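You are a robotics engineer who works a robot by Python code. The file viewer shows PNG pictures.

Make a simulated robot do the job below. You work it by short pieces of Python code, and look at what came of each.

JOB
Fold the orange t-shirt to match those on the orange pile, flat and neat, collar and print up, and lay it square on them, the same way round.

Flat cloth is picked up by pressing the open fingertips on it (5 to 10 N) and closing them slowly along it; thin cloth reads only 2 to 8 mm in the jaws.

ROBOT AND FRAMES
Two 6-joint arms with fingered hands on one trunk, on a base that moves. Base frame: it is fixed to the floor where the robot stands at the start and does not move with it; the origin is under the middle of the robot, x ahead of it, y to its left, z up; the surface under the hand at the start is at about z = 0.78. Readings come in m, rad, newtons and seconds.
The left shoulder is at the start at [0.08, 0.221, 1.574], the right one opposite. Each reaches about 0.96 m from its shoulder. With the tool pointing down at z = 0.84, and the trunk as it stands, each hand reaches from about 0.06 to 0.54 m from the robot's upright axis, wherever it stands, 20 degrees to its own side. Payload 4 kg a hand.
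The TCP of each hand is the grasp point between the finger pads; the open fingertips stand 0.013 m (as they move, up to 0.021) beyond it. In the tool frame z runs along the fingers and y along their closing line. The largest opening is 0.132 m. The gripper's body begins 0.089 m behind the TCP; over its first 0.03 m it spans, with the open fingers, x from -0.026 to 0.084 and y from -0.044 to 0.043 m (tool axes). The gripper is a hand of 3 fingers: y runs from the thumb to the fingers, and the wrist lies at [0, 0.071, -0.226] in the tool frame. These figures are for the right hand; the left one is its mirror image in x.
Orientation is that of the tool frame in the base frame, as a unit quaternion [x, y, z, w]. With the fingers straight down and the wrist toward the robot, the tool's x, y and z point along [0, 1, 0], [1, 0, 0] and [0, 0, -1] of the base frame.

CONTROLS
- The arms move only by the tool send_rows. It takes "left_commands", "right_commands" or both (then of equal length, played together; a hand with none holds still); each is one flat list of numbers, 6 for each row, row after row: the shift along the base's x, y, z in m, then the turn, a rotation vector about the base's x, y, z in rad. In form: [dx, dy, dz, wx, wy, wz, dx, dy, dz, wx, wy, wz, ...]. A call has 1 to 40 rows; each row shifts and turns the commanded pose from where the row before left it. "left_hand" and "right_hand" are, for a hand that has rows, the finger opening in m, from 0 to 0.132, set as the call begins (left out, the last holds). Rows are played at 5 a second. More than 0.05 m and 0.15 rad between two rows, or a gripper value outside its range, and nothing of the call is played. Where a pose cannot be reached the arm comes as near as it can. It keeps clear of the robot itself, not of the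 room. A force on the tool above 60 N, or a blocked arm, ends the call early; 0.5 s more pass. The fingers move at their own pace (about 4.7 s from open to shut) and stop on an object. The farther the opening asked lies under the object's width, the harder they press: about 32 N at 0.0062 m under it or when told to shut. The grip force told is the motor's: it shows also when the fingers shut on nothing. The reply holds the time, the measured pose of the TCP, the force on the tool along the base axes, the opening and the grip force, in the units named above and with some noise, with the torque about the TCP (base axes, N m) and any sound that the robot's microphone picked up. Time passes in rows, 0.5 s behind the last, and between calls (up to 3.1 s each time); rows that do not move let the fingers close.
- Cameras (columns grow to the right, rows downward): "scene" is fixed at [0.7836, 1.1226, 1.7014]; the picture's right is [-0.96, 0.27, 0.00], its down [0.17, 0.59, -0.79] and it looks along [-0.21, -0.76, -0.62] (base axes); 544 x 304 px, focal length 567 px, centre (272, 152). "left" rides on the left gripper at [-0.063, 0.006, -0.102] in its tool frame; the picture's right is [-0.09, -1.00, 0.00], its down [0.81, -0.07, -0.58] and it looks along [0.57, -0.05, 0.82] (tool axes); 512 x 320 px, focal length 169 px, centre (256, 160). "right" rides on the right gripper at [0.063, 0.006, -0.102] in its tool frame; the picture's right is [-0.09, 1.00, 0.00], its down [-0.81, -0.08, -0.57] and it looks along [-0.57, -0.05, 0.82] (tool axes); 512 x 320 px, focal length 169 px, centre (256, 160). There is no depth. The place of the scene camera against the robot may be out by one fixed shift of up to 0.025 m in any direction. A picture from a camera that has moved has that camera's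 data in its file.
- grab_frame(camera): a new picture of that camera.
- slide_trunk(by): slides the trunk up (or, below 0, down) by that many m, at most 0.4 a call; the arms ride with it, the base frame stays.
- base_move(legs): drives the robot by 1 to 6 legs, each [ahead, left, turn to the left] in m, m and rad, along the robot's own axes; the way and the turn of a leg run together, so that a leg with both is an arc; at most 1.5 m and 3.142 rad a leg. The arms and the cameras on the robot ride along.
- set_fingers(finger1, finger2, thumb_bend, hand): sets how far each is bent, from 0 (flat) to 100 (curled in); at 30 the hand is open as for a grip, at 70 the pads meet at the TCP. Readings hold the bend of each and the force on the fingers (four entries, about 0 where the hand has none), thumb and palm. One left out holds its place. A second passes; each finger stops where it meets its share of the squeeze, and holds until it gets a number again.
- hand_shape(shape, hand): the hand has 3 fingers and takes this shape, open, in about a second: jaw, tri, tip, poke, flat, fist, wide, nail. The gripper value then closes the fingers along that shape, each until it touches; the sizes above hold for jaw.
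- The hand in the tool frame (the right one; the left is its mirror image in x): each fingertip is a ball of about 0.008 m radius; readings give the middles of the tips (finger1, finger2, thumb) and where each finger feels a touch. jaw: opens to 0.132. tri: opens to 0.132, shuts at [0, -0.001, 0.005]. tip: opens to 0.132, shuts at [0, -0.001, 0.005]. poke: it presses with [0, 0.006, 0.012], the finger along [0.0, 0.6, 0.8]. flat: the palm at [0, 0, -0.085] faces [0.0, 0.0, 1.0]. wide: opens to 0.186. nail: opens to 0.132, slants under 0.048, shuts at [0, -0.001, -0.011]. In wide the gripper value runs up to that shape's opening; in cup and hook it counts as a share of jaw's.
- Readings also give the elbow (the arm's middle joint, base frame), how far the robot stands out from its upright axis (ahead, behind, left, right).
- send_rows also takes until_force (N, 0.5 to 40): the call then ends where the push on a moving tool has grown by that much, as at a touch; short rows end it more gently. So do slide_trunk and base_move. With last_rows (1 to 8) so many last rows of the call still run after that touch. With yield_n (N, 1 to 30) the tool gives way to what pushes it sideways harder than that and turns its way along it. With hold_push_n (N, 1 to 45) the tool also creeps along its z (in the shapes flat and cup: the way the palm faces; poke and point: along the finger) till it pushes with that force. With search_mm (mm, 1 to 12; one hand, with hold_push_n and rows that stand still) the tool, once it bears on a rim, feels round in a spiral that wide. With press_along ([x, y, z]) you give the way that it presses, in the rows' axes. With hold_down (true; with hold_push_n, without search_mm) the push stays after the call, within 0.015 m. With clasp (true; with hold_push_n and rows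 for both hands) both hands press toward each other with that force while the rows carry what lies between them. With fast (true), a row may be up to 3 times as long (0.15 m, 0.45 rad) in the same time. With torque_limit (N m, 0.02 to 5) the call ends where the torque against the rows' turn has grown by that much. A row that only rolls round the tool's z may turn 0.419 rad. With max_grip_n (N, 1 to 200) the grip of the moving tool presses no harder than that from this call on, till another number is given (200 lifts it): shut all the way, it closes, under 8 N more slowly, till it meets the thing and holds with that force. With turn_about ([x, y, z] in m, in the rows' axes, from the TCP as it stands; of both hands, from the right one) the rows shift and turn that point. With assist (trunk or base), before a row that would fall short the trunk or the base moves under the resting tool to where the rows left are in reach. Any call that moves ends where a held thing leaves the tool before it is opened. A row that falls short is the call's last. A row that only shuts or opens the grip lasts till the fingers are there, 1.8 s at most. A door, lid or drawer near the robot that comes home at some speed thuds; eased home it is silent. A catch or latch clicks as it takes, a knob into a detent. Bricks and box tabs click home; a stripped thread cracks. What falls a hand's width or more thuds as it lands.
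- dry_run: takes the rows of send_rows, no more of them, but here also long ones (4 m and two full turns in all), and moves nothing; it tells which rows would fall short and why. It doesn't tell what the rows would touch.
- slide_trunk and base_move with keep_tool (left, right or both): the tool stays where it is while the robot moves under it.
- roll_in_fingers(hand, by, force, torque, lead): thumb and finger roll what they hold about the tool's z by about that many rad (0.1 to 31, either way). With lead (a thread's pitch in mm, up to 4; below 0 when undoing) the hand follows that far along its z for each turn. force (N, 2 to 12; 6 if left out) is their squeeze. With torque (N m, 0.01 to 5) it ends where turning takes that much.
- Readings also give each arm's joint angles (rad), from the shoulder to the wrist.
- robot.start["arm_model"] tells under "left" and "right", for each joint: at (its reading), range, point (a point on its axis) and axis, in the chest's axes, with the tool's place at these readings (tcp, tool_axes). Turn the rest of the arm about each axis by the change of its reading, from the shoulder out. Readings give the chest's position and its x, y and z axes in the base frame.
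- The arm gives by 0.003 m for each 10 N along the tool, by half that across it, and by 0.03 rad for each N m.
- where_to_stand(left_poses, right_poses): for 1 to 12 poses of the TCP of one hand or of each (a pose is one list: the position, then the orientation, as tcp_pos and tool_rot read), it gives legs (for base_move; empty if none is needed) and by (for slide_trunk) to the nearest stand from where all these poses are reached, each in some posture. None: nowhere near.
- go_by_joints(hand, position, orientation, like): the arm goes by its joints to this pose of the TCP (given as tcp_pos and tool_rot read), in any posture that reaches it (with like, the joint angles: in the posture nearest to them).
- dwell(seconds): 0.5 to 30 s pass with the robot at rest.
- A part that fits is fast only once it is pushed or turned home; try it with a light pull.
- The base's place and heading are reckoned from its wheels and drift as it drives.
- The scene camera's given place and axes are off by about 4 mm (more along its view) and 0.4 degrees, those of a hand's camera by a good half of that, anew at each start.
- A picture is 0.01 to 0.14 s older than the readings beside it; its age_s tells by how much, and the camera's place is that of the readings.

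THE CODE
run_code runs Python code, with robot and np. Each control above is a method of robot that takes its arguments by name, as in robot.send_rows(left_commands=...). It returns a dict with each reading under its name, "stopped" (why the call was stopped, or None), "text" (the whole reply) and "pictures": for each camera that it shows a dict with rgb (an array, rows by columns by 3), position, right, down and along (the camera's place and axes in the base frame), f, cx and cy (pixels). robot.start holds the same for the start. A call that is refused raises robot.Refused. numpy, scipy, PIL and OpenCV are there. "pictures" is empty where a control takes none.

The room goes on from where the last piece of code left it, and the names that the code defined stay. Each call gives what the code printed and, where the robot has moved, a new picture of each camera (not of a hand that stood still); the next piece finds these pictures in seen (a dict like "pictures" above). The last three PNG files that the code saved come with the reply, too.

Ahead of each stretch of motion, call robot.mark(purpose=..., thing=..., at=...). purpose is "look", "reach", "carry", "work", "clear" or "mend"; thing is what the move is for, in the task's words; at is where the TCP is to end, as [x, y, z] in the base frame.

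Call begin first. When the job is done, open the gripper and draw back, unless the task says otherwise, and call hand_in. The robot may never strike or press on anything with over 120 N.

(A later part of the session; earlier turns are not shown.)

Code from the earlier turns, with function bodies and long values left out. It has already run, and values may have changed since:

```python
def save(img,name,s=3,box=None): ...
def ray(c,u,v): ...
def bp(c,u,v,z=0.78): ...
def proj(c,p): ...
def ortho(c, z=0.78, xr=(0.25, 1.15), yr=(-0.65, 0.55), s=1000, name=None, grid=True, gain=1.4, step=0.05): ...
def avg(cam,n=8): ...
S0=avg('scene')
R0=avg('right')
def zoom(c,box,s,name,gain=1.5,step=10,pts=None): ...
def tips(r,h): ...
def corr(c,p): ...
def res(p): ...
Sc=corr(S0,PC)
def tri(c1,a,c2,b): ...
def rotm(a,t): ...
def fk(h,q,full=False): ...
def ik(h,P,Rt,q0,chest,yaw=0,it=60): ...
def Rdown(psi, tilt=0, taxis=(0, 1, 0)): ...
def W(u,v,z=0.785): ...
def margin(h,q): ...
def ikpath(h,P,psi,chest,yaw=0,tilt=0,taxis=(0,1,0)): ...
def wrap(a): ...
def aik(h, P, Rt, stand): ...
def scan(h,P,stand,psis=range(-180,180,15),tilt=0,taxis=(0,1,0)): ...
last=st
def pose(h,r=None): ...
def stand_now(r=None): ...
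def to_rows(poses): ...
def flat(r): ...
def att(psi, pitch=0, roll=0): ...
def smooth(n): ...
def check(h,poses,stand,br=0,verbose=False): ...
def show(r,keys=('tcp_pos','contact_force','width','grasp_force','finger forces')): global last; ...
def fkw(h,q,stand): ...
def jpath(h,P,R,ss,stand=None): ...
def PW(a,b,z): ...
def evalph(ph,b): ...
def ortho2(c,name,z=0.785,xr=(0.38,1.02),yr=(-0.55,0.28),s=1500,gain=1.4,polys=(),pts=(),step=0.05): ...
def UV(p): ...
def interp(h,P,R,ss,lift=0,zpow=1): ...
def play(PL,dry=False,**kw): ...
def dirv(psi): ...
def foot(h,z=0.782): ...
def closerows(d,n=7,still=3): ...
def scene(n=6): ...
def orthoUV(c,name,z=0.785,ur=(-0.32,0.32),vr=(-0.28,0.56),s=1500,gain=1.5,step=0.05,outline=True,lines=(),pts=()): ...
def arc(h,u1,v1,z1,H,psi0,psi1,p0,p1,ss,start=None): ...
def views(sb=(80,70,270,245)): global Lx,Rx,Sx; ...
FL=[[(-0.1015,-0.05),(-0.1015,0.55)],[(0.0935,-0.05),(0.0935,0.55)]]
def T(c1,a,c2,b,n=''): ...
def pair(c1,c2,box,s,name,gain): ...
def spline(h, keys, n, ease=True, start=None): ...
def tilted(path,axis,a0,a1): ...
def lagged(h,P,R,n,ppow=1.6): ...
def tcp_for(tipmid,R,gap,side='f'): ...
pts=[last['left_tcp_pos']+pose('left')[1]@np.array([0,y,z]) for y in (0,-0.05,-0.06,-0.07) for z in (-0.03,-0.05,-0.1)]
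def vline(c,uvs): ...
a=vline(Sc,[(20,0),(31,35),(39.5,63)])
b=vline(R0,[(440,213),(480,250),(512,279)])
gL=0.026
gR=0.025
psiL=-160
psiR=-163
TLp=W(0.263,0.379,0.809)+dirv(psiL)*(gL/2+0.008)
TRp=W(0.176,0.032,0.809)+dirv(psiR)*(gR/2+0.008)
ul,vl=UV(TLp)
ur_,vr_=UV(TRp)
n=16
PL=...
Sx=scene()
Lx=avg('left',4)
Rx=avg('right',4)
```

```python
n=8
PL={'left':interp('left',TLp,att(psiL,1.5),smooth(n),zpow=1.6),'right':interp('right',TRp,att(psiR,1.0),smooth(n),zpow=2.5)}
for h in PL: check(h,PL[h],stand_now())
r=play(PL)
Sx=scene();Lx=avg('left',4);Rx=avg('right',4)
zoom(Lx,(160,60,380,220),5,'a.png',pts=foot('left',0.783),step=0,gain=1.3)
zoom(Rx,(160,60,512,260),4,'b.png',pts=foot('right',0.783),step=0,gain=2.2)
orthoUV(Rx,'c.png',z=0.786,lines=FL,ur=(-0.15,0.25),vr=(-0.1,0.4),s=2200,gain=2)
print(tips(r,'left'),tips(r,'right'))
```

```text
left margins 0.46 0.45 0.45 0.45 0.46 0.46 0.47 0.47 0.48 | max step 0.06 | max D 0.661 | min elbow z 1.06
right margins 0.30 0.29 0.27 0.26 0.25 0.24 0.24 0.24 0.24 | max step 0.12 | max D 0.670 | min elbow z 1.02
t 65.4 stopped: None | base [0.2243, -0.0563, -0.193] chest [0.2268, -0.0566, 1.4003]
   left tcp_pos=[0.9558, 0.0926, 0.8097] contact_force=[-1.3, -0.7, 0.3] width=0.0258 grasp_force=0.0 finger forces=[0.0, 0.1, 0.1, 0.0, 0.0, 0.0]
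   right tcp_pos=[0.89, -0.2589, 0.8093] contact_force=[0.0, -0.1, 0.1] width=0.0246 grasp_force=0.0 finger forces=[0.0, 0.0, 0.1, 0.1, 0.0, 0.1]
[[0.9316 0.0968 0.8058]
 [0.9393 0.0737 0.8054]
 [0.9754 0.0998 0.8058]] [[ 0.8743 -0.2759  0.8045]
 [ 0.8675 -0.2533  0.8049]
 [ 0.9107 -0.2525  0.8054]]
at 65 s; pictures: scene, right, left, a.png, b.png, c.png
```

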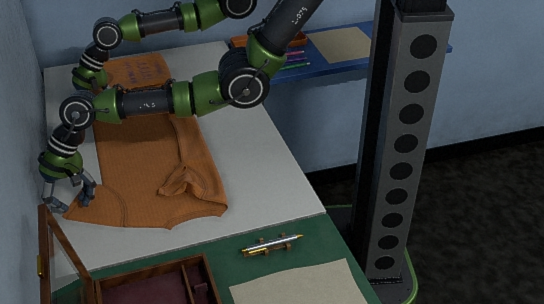

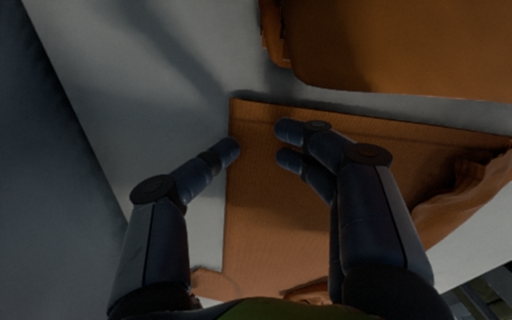

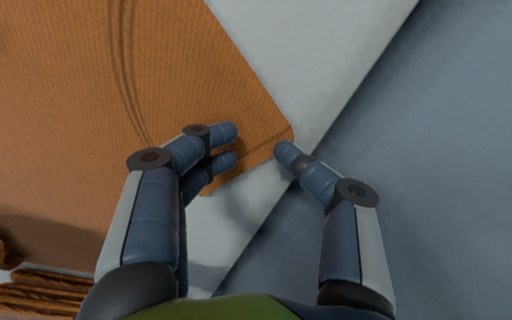

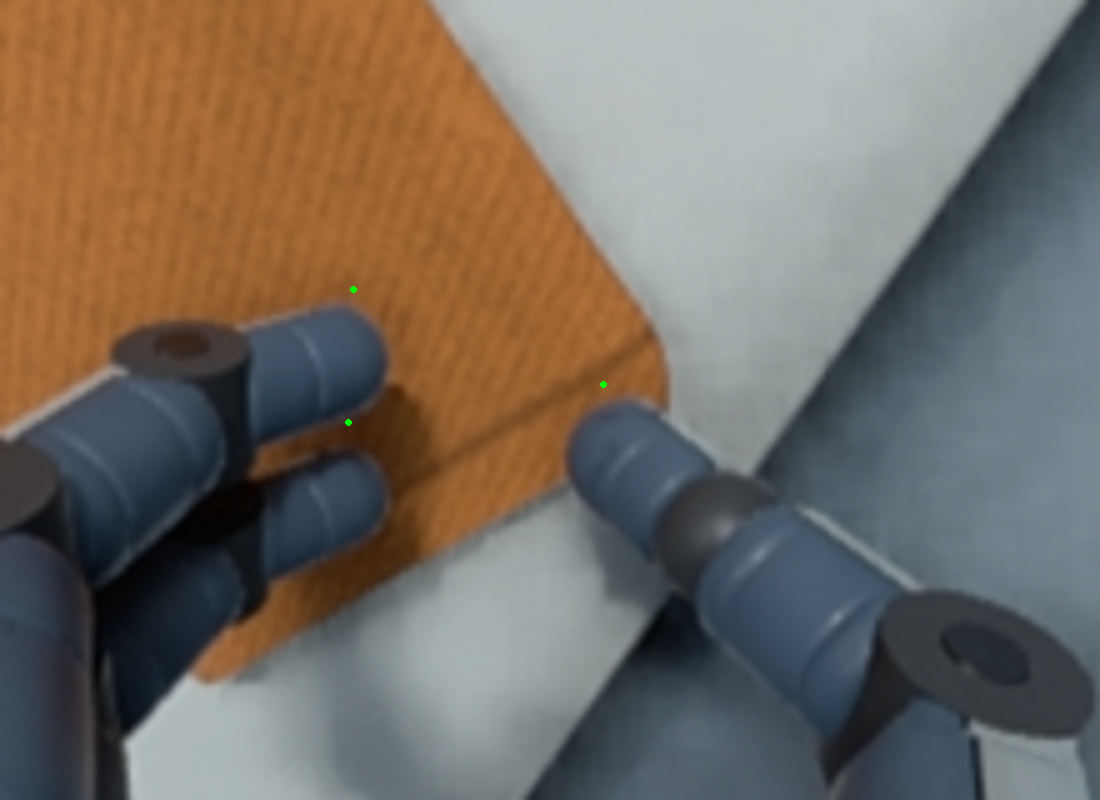

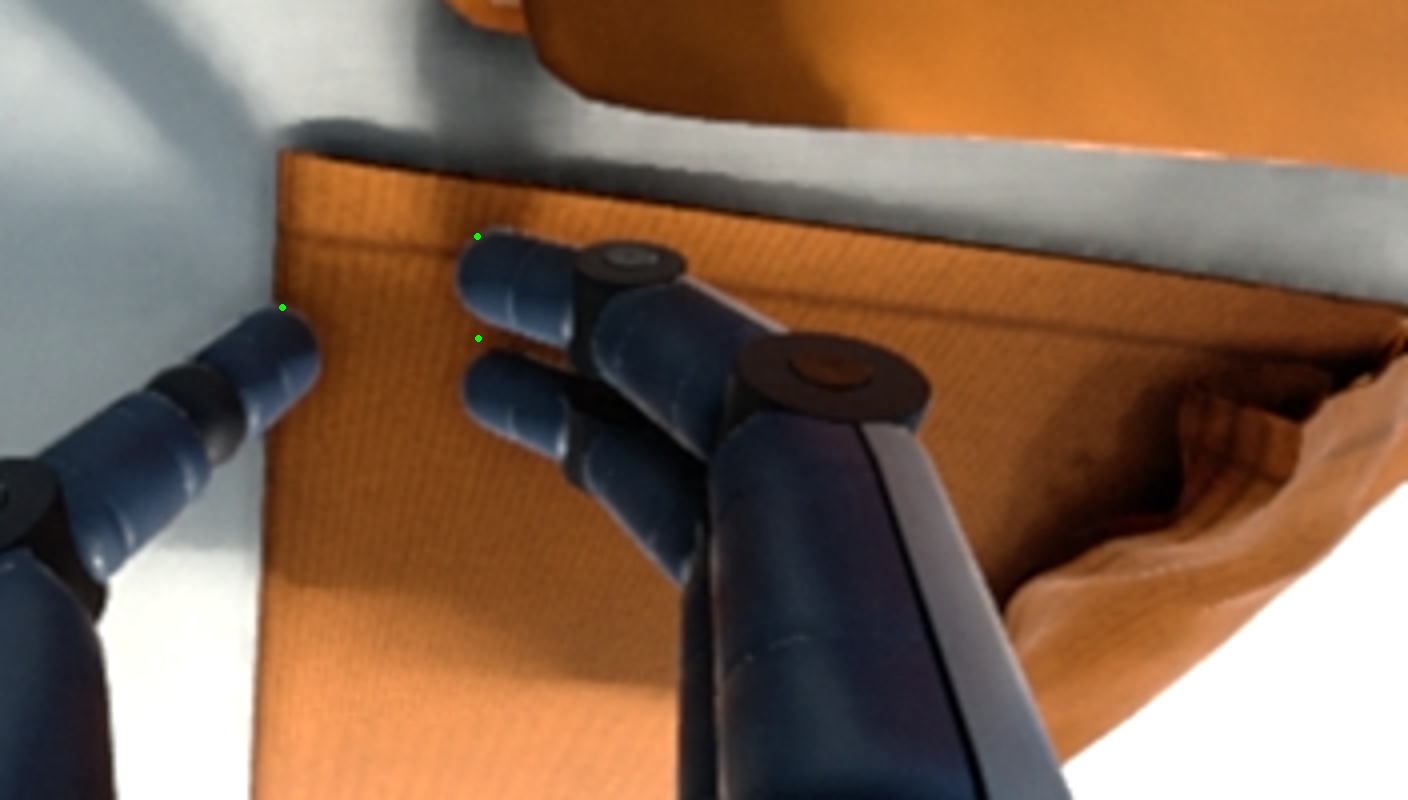

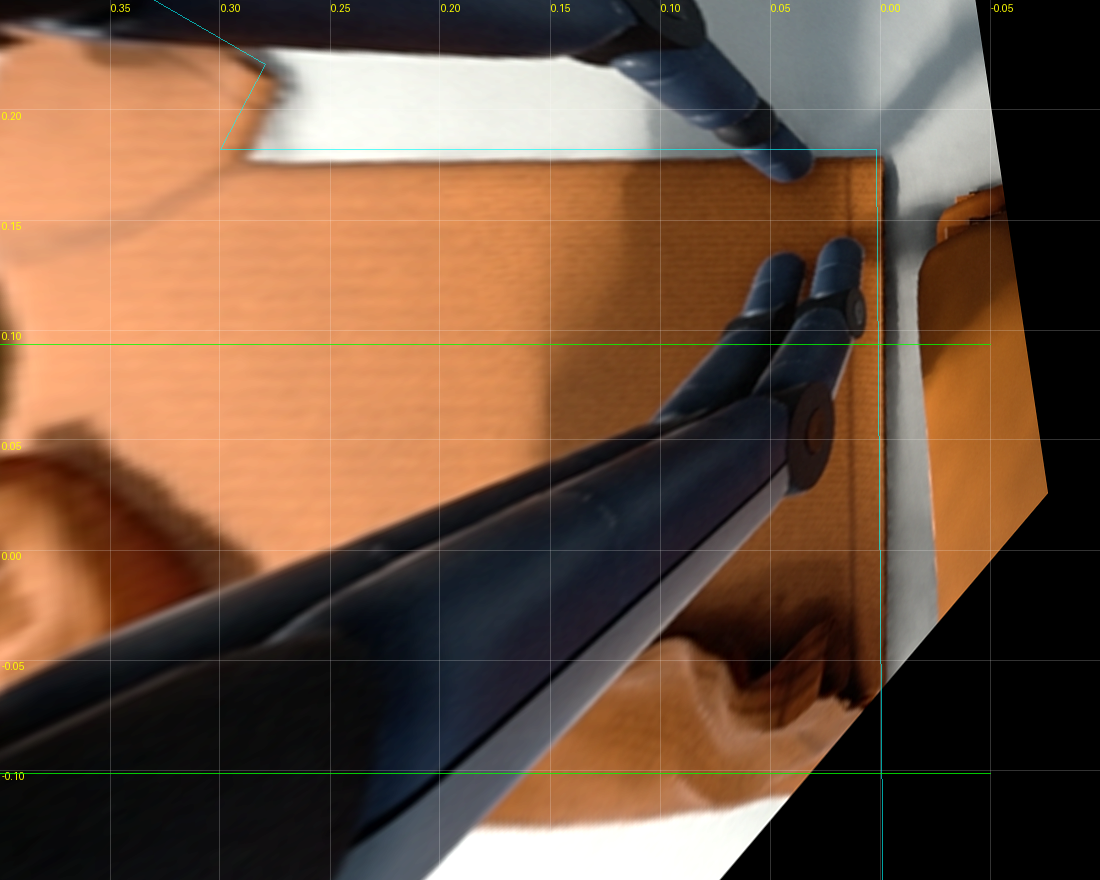

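```python
rows=[[0,0,-0.0045,0,0,0]]*2+[[0]*6]*4
r=show(robot.send_rows(left_commands=flat(rows),right_commands=flat(rows),hold_push_n=7))
robot.mark(purpose='work',thing='orange t-shirt, fold the far side in',at=[float(x) for x in W(-0.02,0.375,0.815)])
r=show(robot.send_rows(left_commands=flat(closerows(dirv(psiL)*0.015,4,3)),right_commands=flat(closerows(dirv(psiR)*0.015,4,3)),left_hand=0,right_hand=0,hold_push_n=7))
print(r['left_fingertips'],r['right_fingertips'],UV(r['left_tcp_pos']),UV(r['right_tcp_pos']))
Sx=scene();Lx=avg('left',4);Rx=avg('right',4)
zoom(Lx,(170,70,350,220),6,'a.png',step=0,gain=1.3)
zoom(Rx,(170,70,350,220),6,'b.png',step=0,gain=2.5)
orthoUV(Sx,'c.png',z=0.787,lines=FL,ur=(-0.2,0.3),vr=(-0.1,0.56),s=1800)
```

```text
t 67.3 stopped: None | base [0.2243, -0.0563, -0.193] chest [0.2243, -0.0563, 1.4004]
   left tcp_pos=[0.9567, 0.0919, 0.7958] contact_force=[-0.7, 0.5, 7.4] width=0.0262 grasp_force=0.1 finger forces=[0.0, 0.0, 0.0, 0.0, 0.0, 0.0]
   right tcp_pos=[0.891, -0.2588, 0.7953] contact_force=[-1.3, 0.0, 8.1] width=0.0244 grasp_force=0.0 finger forces=[0.0, 0.0, 0.0, 0.0, 0.0, 0.0]
t 69.3 stopped: None | base [0.2242, -0.0563, -0.193] chest [0.2245, -0.0568, 1.4003]
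   left tcp_pos=[0.9426, 0.0862, 0.7961] contact_force=[-2.2, -0.4, 9.5] width=0.0 grasp_force=31.8 finger forces=[0.0, 0.0, 0.0, 0.0, 0.0, 0.0]
   right tcp_pos=[0.8763, -0.263, 0.7946] contact_force=[0.1, 0.0, 3.6] width=0.0 grasp_force=32.4 finger forces=[0.0, 0.0, 0.0, 0.0, 0.1, 0.0]
[[-0.0116, 0.0038, 0.0057], [0.0116, 0.0033, 0.0065], [0.0003, -0.0048, 0.0037]] [[0.0121, 0.001, 0.0038], [-0.0124, 0.0022, 0.0045], [0.0005, -0.0031, 0.0019]] [0.2293 0.3681] [0.1418 0.0236]
at 70 s; pictures: scene, right, left, a.png, b.png, c.png
```

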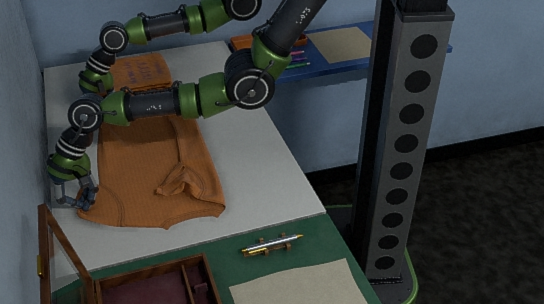

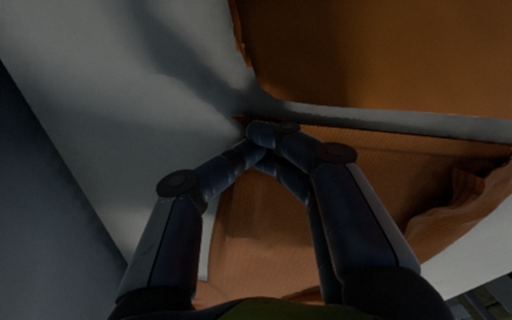

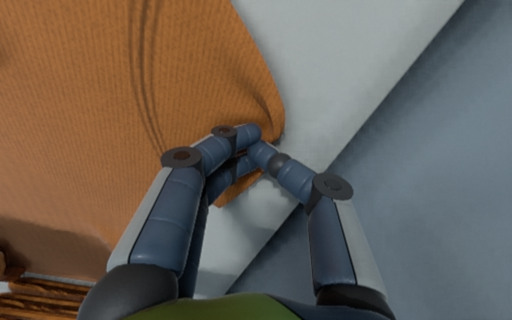

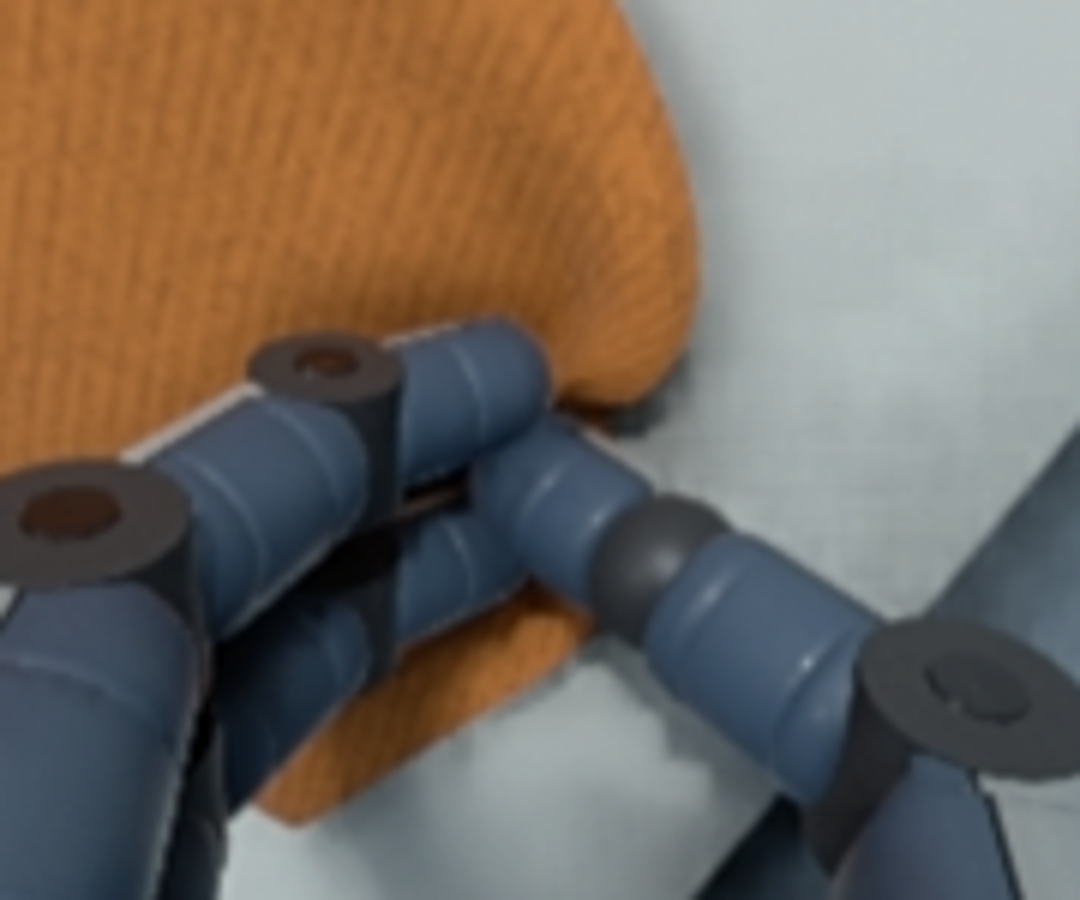

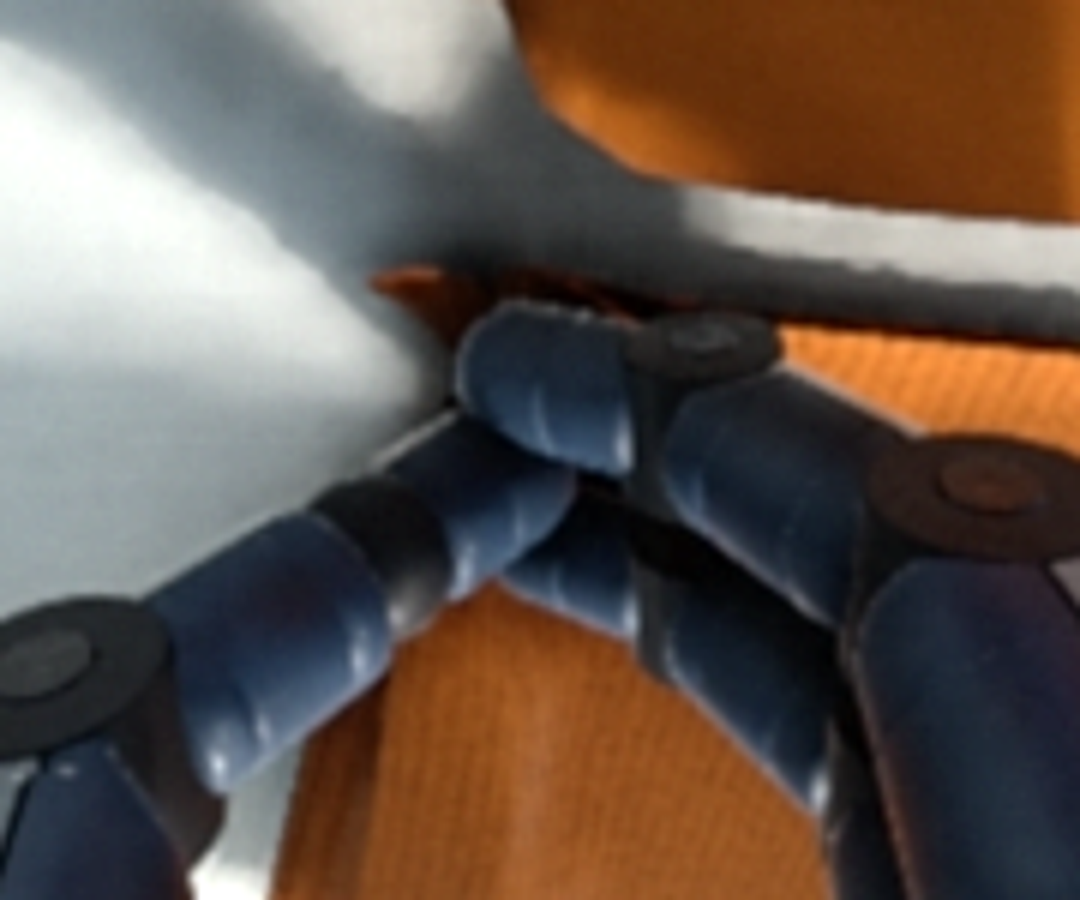

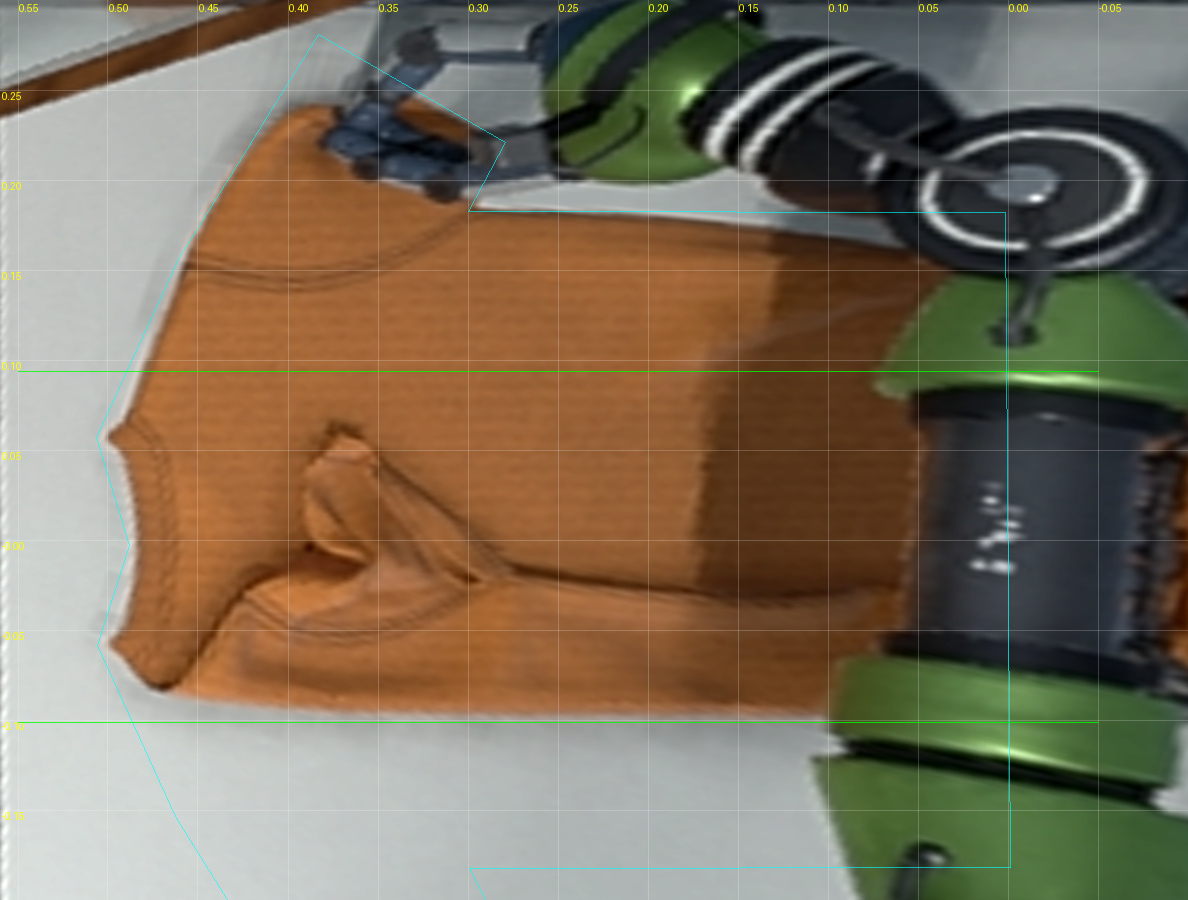

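```python
PL={'left':interp('left',W(0.208,0.369,0.832),att(-160,0),smooth(5),zpow=0.7),'right':interp('right',W(0.130,0.025,0.820),att(-163,0),smooth(5),zpow=0.7)}
r=play(PL)
Sx=scene();Lx=avg('left',4);Rx=avg('right',4)
zoom(Lx,(170,70,350,220),6,'a.png',step=0,gain=1.3)
zoom(Rx,(170,70,350,220),6,'b.png',step=0,gain=2.5)
zoom(Sx,(40,130,140,235),9,'c.png',step=0,gain=1.8)
```

```text
t 71.8 stopped: None | base [0.2243, -0.0563, -0.193] chest [0.2265, -0.0567, 1.4003]
   left tcp_pos=[0.9203, 0.0866, 0.8275] contact_force=[-0.4, -0.2, -0.4] width=0.0 grasp_force=31.6 finger forces=[0.1, 0.1, 0.1, 0.0, 0.0, 0.0]
   right tcp_pos=[0.8636, -0.262, 0.8171] contact_force=[-0.6, -0.2, -0.1] width=0.0 grasp_force=3.0 finger forces=[0.1, 0.0, 0.0, 0.0, 0.0, 0.0]
at 72 s; pictures: scene, right, left, a.png, b.png, c.png
```

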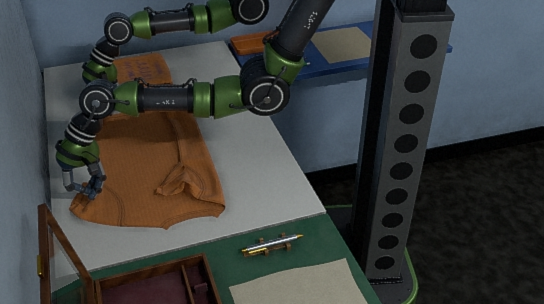

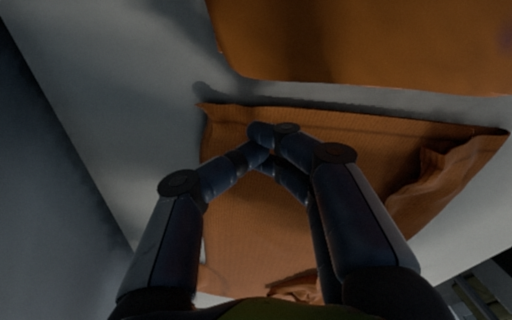

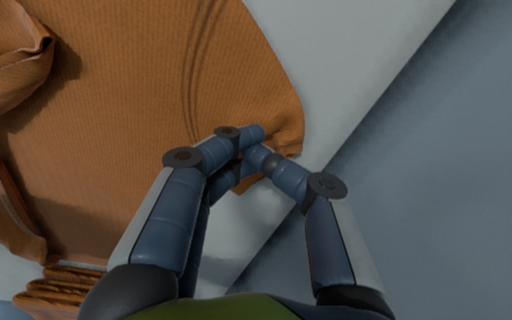

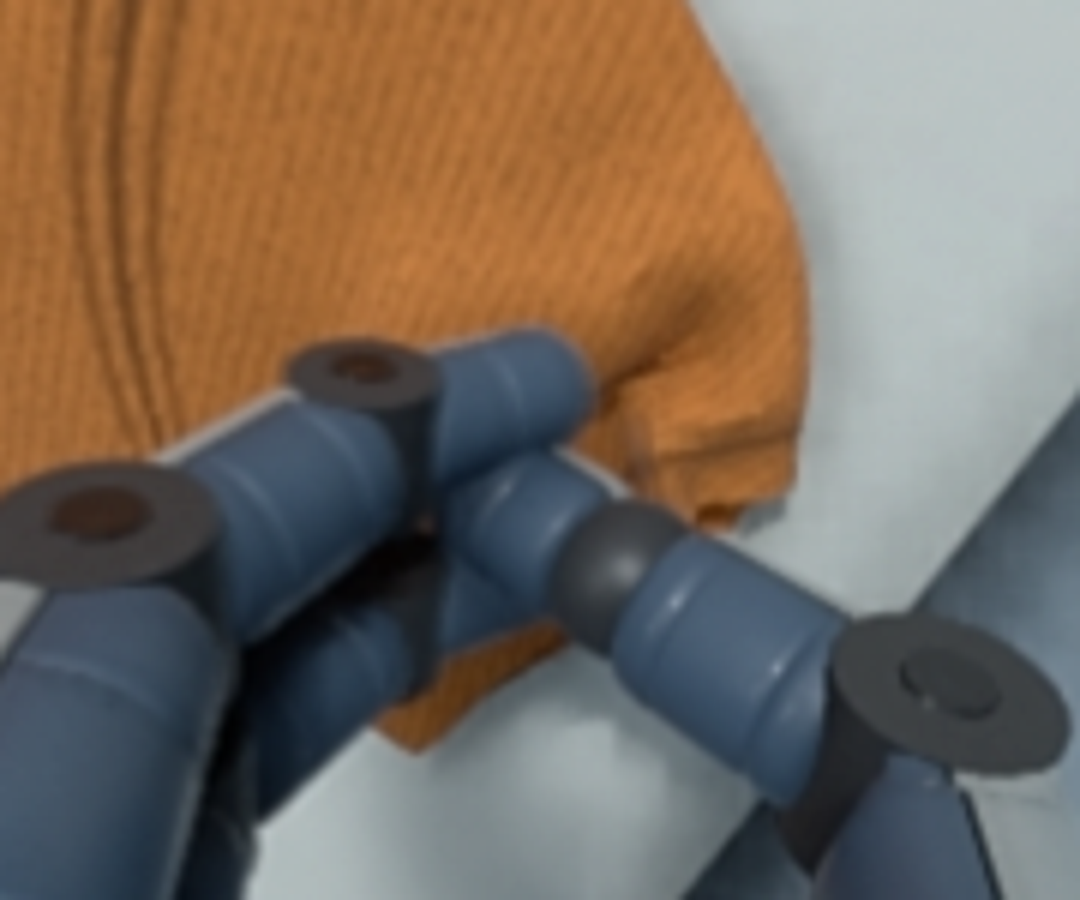

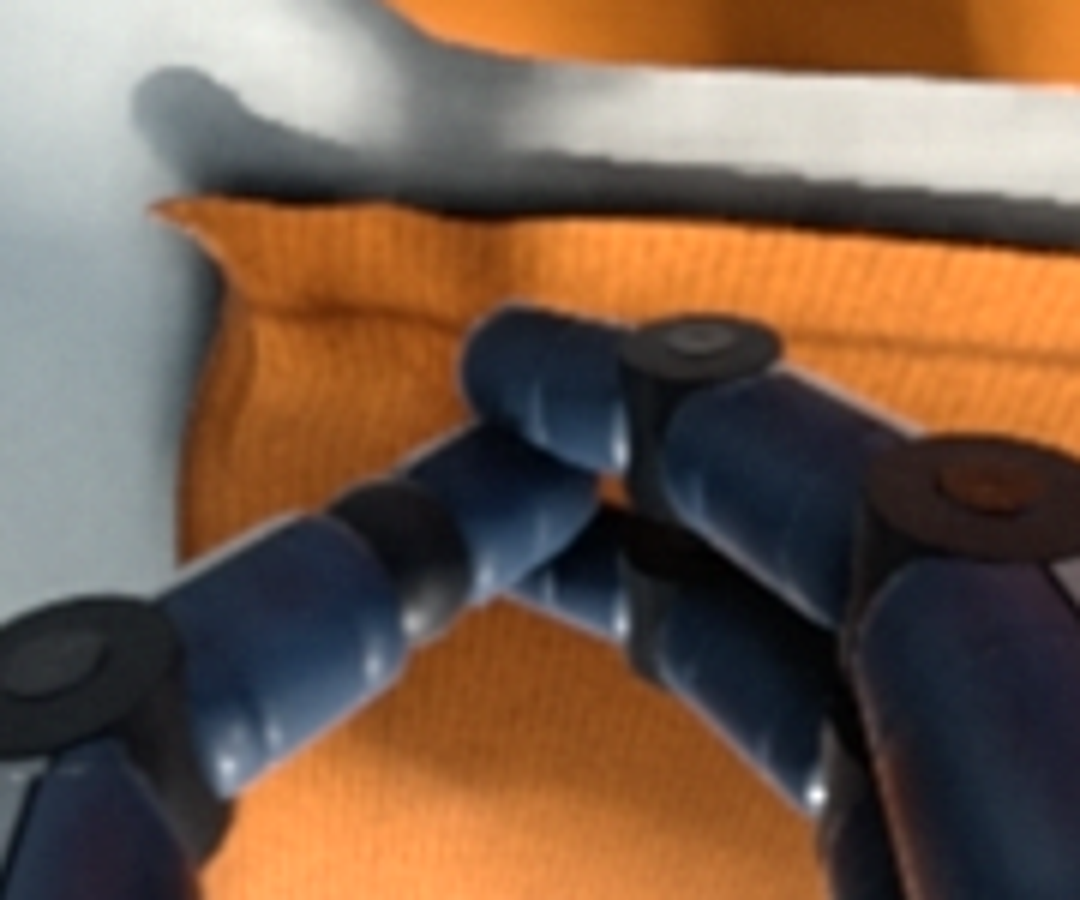

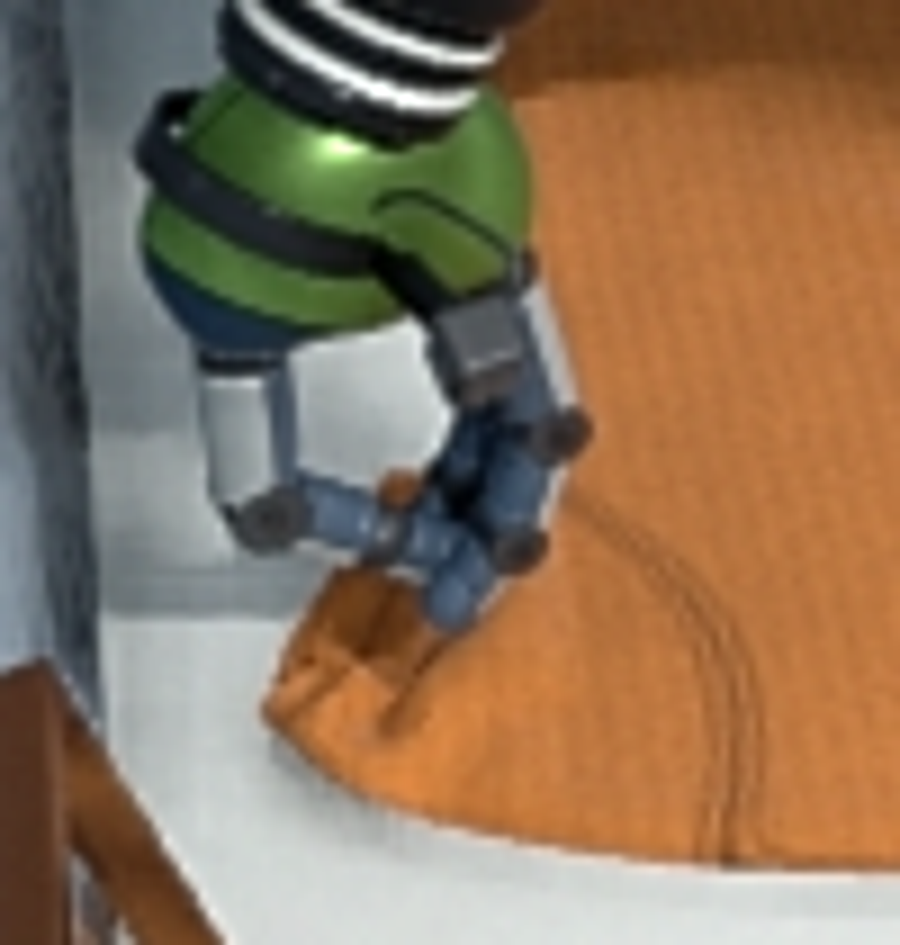

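```python
gL=gR=0.039
robot.mark(purpose='mend',thing='orange t-shirt, far sleeve and hem corner, missed pinch',at=[float(x) for x in W(0.228,0.37,0.796)])
PL={'left':interp('left',W(0.228,0.370,0.822),att(psiL,1.5),smooth(8)),'right':interp('right',W(0.146,0.028,0.817),att(psiR,1.0),smooth(8))}
r=play(PL,left_hand=gL,right_hand=gR)
Lb,Rb=Lx,Rx
Sx=scene();Lx=avg('left',4);Rx=avg('right',4)
zoom(Lx,(170,60,350,220),6,'a.png',gain=1.3,pts=foot('left',0.785))
zoom(Rx,(170,60,350,220),6,'b.png',gain=2.5,pts=foot('right',0.785))
print(UV(tips(r,'left')),UV(tips(r,'right')))
```

```text
t 74.3 stopped: None | base [0.2243, -0.0563, -0.193] chest [0.2268, -0.0566, 1.4003]
   left tcp_pos=[0.9409, 0.0878, 0.8224] contact_force=[-1.4, 0.2, -0.5] width=0.0386 grasp_force=0.0 finger forces=[0.0, 0.0, 0.1, 0.0, 0.1, 0.0]
   right tcp_pos=[0.8803, -0.2588, 0.8173] contact_force=[-0.9, -0.3, 0.2] width=0.0393 grasp_force=0.0 finger forces=[0.0, 0.0, 0.0, 0.0, 0.0, 0.1]
[[0.1964 0.3743]
 [0.2043 0.3505]
 [0.2557 0.3778]] [[0.121  0.0091]
 [0.1164 0.0324]
 [0.1738 0.0348]]
at 74 s; pictures: scene, right, left, a.png, b.png
```

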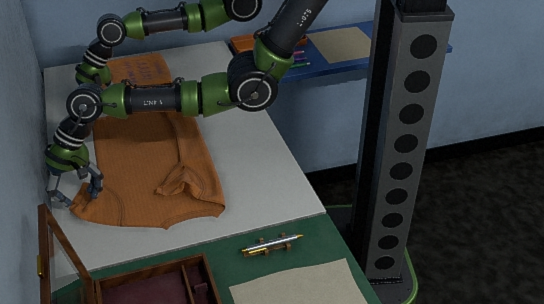

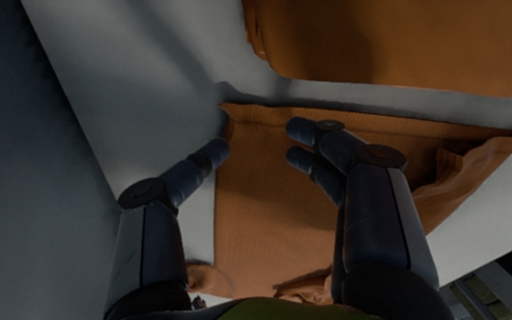

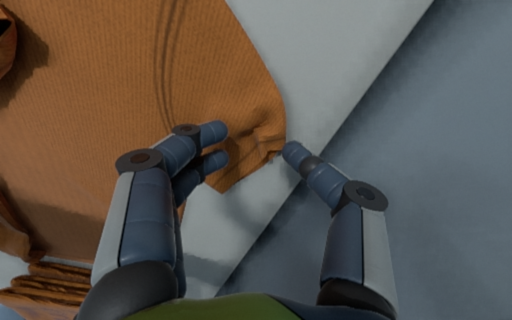

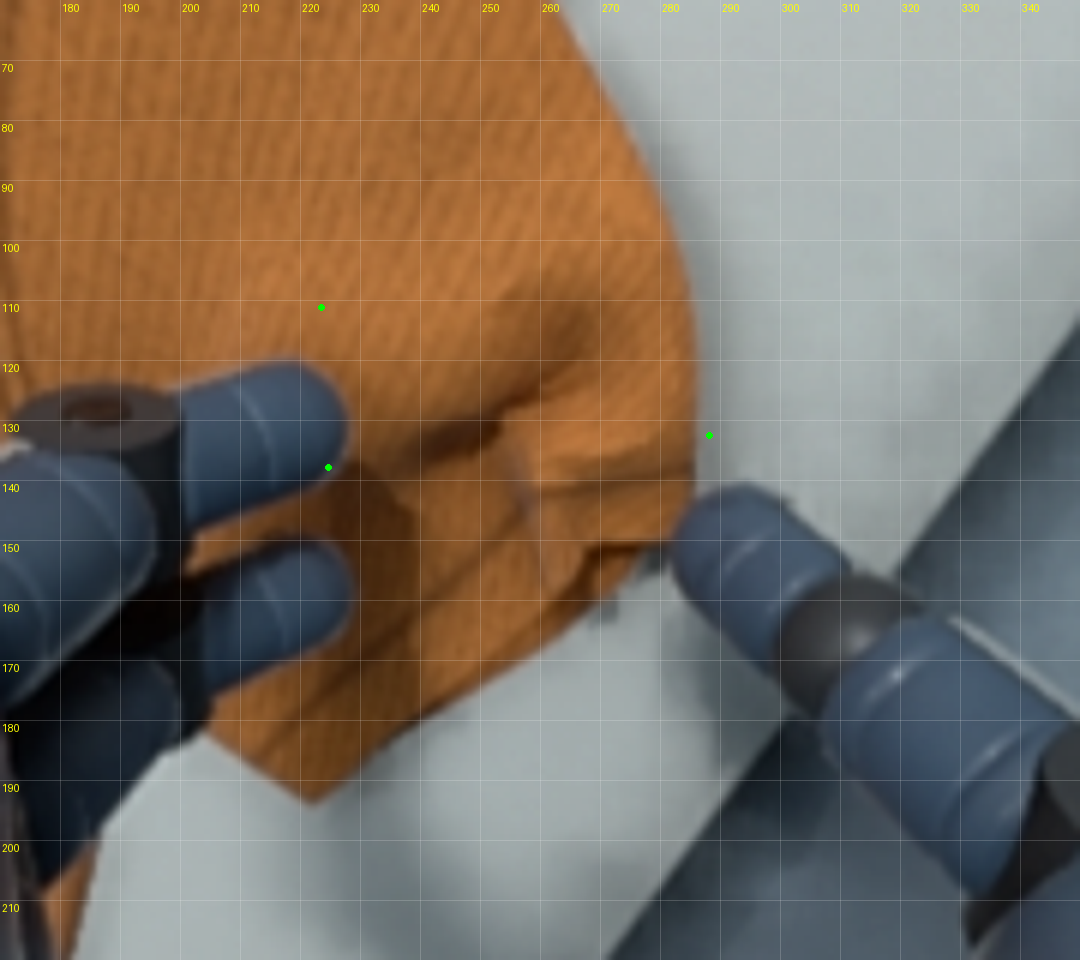

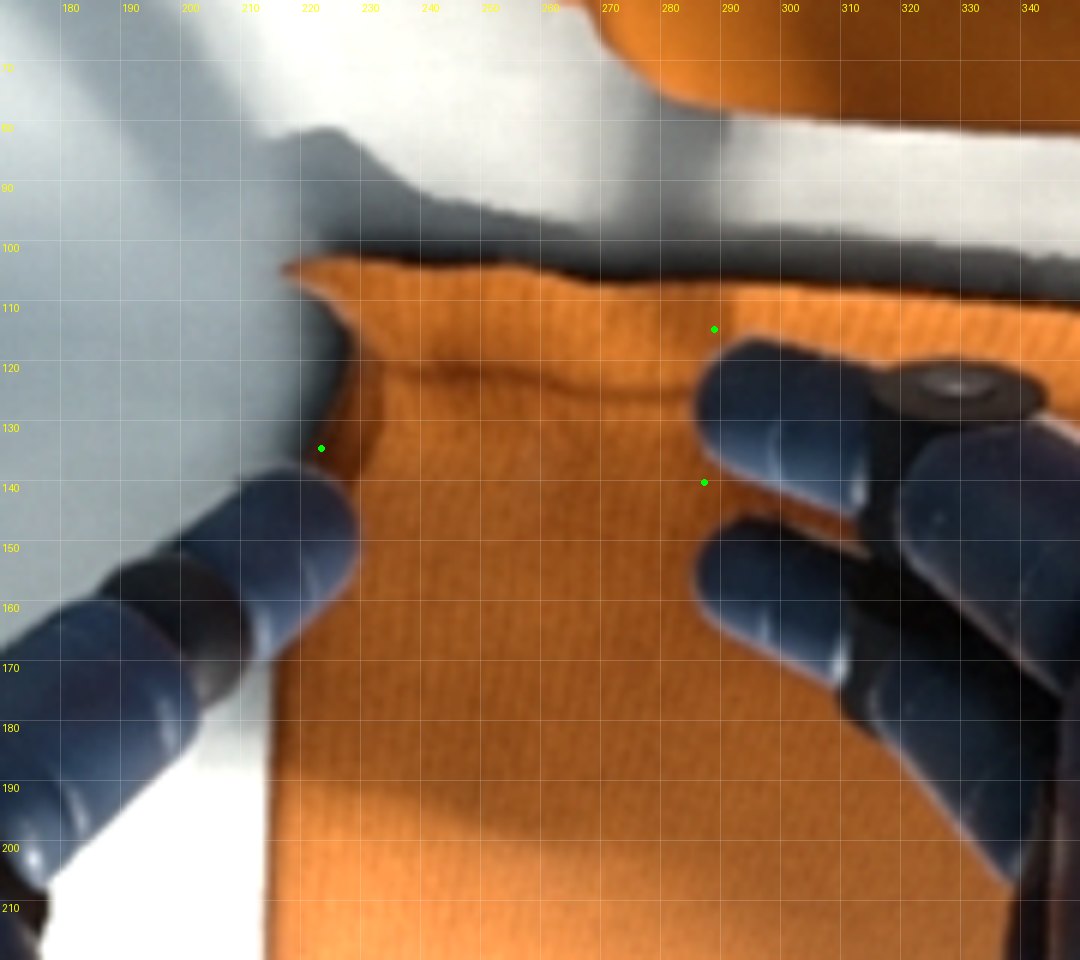

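```python
T(Lb,(303,142.5),Lx,(285.5,137.5),'stitchEnd');T(Lb,(286,154.5),Lx,(267.5,151),'notch');T(Lb,(240,195),Lx,(222,194),'cuffLo');T(Lb,(278,146),Lx,(258,142),'stitchMid');T(Lb,(301,152),Lx,(282,150),'tip')
T(Rb,(195,104.5),Rx,(216.5,105),'corner');T(Rb,(212,122),Rx,(234,122),'stitch');T(Rb,(233,104),Rx,(255,104),'hem')
T(Lx,(285.5,137.5),Sx,(69.5,209),'stitchEnd sc')
zoom(Sx,(50,170,120,235),14,'a.png',gain=1.9)
zoom(avg('right',8),(170,250,260,310),12,'b.png',gain=2,pts=[W(0.245,0.375,z) for z in (0.783,0.793,0.803)])
zoom(avg('left',8),(60,240,150,310),12,'c.png',gain=1.5,pts=[W(0.178,0.0,z) for z in (0.783,0.793,0.803)])
```

```text
stitchEnd uv [0.2551 0.3727] z 0.7870 err 0.0011
notch uv [0.2451 0.3554] z 0.7900 err 0.0002
cuffLo uv [0.221  0.2846] z 0.7909 err 0.0006
stitchMid uv [0.2329 0.3622] z 0.7921 err 0.0002
tip uv [0.2546 0.3655] z 0.7959 err 0.0013
corner uv [0.1802 0.009 ] z 0.7858 err 0.0003
stitch uv [0.1647 0.0166] z 0.7973 err 0.0001
hem uv [0.1503 0.0031] z 0.7893 err 0.0003
stitchEnd sc uv [0.2536 0.377 ] z 0.7983 err 0.0050
at 74 s; pictures: a.png, b.png, c.png
```

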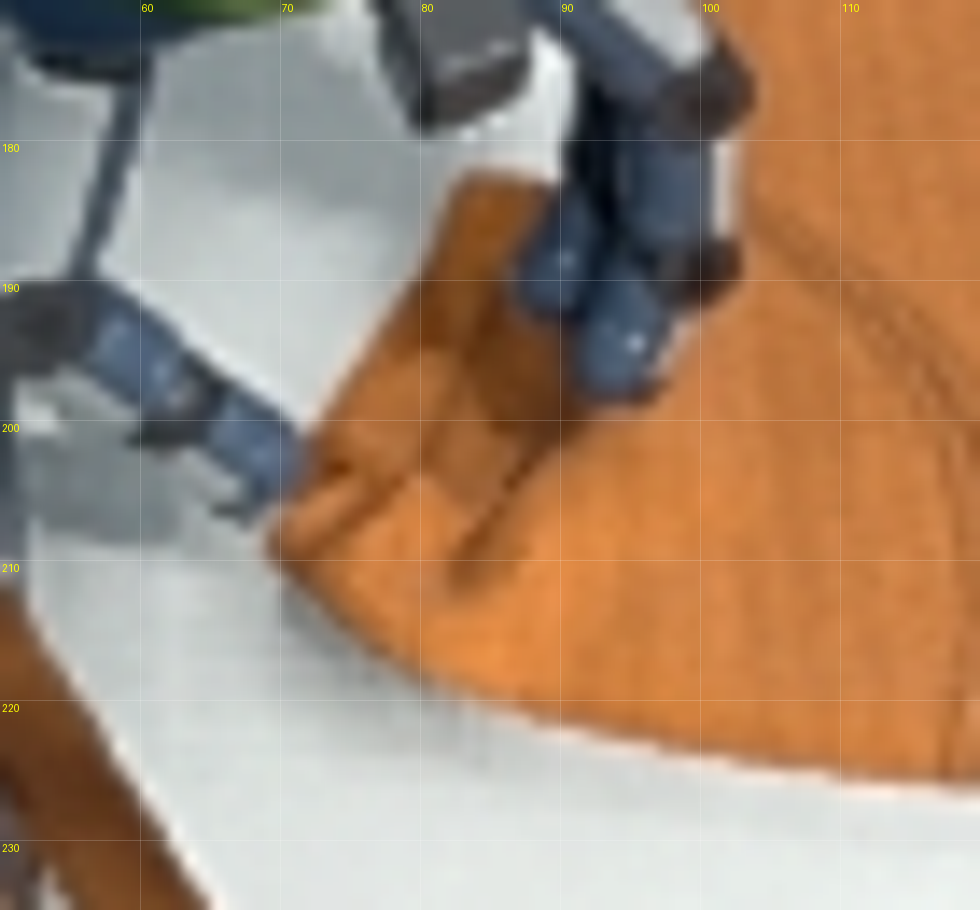

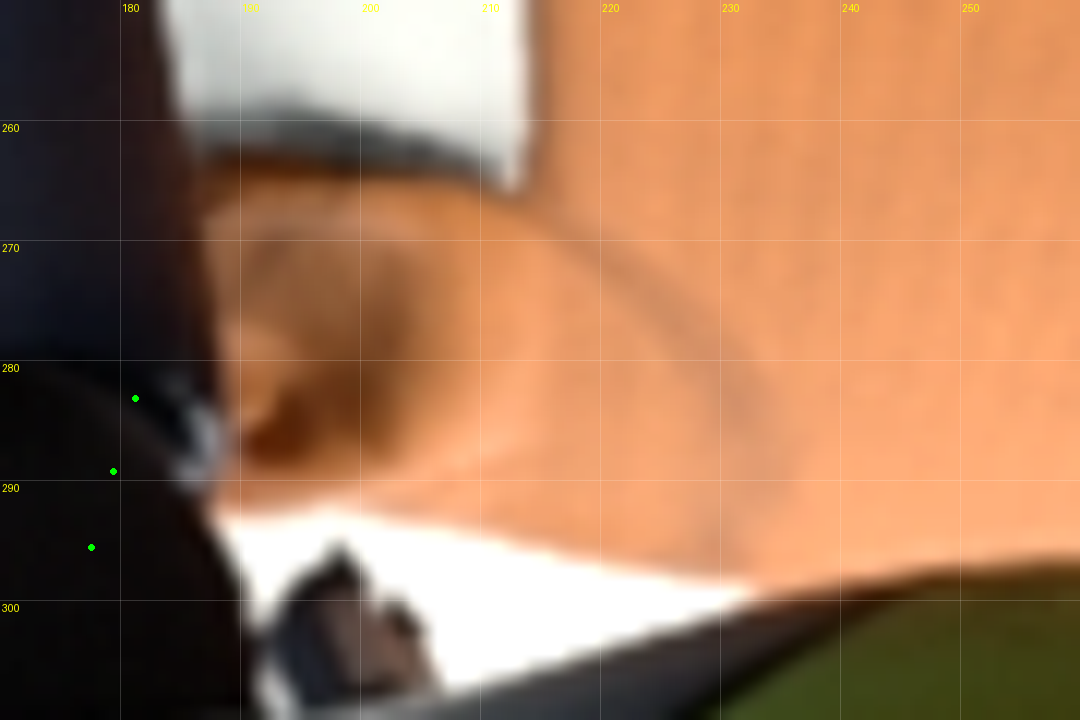

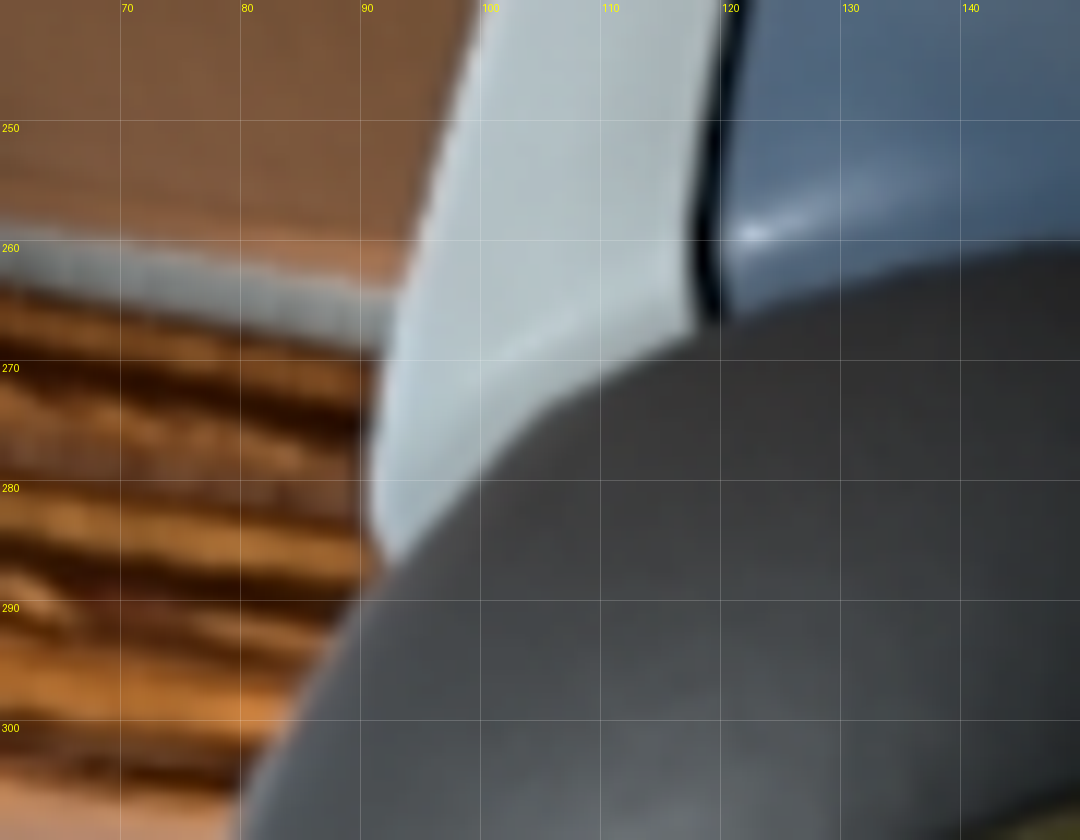

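```python
psiL=-170;psiR=-163
TLp=W(0.249,0.384,0.802)+dirv(psiL)*0.0275;TRp=W(0.170,0.036,0.802)+dirv(psiR)*0.0275
print(UV(TLp),UV(TRp))
PL={'left':interp('left',TLp,att(psiL,1.5),smooth(4),zpow=1.5),'right':interp('right',TRp,att(psiR,1.5),smooth(4),zpow=1.5)}
for h in PL: check(h,PL[h],stand_now())
rl=list(to_rows(PL['left']))+[[0]*6]*4; rr=list(to_rows(PL['right']))+[[0]*6]*4
r=play(PL)
r=show(robot.send_rows(left_commands=[0]*24,right_commands=[0]*24,hold_push_n=7))
Lb=avg('left',2);Rb=avg('right',2)
robot.mark(purpose='work',thing='orange t-shirt, fold the far side in',at=[float(x) for x in W(0.02,0.38,0.815)])
r=show(robot.send_rows(left_commands=flat(closerows(dirv(psiL)*0.019,6,3)),right_commands=flat(closerows(dirv(psiR)*0.019,6,3)),left_hand=0,right_hand=0,hold_push_n=7))
print(r['left_fingertips'],r['right_fingertips'],UV(r['left_tcp_pos']),UV(r['right_tcp_pos']))
Sx=scene();Lx=avg('left',4);Rx=avg('right',4)
pair(Lb,Lx,(190,80,320,210),6,'a.png',1.4);pair(Rb,Rx,(190,80,320,210),6,'b.png',2.8)
orthoUV(Sx,'c.png',z=0.787,lines=FL,ur=(-0.2,0.3),vr=(-0.1,0.56),s=1800)
```

```text
[0.2217 0.3809] [0.1433 0.0296]
left margins 0.47 0.42 0.35 0.28 0.23 | max step 0.07 | max D 0.643 | min elbow z 1.07
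right margins 0.23 0.23 0.23 0.23 0.23 | max step 0.02 | max D 0.664 | min elbow z 1.09
t 75.7 stopped: None | base [0.2243, -0.0563, -0.193] chest [0.2266, -0.0565, 1.4003]
   left tcp_pos=[0.9345, 0.0984, 0.8015] contact_force=[-0.1, 0.3, -0.1] width=0.0386 grasp_force=0.1 finger forces=[0.1, 0.1, 0.0, 0.1, 0.1, 0.0]
   right tcp_pos=[0.8775, -0.2565, 0.8018] contact_force=[-0.7, -0.4, -0.2] width=0.0391 grasp_force=0.0 finger forces=[0.0, 0.0, 0.0, 0.1, 0.1, 0.0]
t 77.1 stopped: None | base [0.2243, -0.0563, -0.193] chest [0.2239, -0.0563, 1.4006]
   left tcp_pos=[0.9345, 0.0986, 0.7952] contact_force=[-1.2, -0.5, 7.6] width=0.0389 grasp_force=0.0 finger forces=[0.0, 0.0, 0.1, 0.0, 2.2, 0.0]
   right tcp_pos=[0.8777, -0.2567, 0.7953] contact_force=[-1.3, 1.0, 8.9] width=0.0393 grasp_force=0.1 finger forces=[0.0, 0.0, 0.0, 0.1, 0.1, 0.1]
t 79.7 stopped: None | base [0.2242, -0.0563, -0.193] chest [0.2239, -0.0565, 1.4004]
   left tcp_pos=[0.9161, 0.0951, 0.7953] contact_force=[-1.7, -1.1, 8.3] width=0.0 grasp_force=32.1 finger forces=[0.0, 0.0, 0.0, 0.0, 1.7, 0.0]
   right tcp_pos=[0.8602, -0.2621, 0.7956] contact_force=[-1.3, -0.3, 7.6] width=0.0 grasp_force=32.1 finger forces=[0.1, 0.0, 0.0, 0.0, 0.1, 0.1]
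[[-0.0123, 0.0063, 0.0052], [0.0124, 0.0046, 0.0045], [0.0003, -0.0077, 0.0052]] [[0.0121, 0.0033, 0.005], [-0.0107, 0.0053, 0.0047], [0.0, -0.0132, 0.0042]] [0.2034 0.3786] [0.1258 0.0255]
at 80 s; pictures: scene, right, left, a.png, b.png, c.png
```

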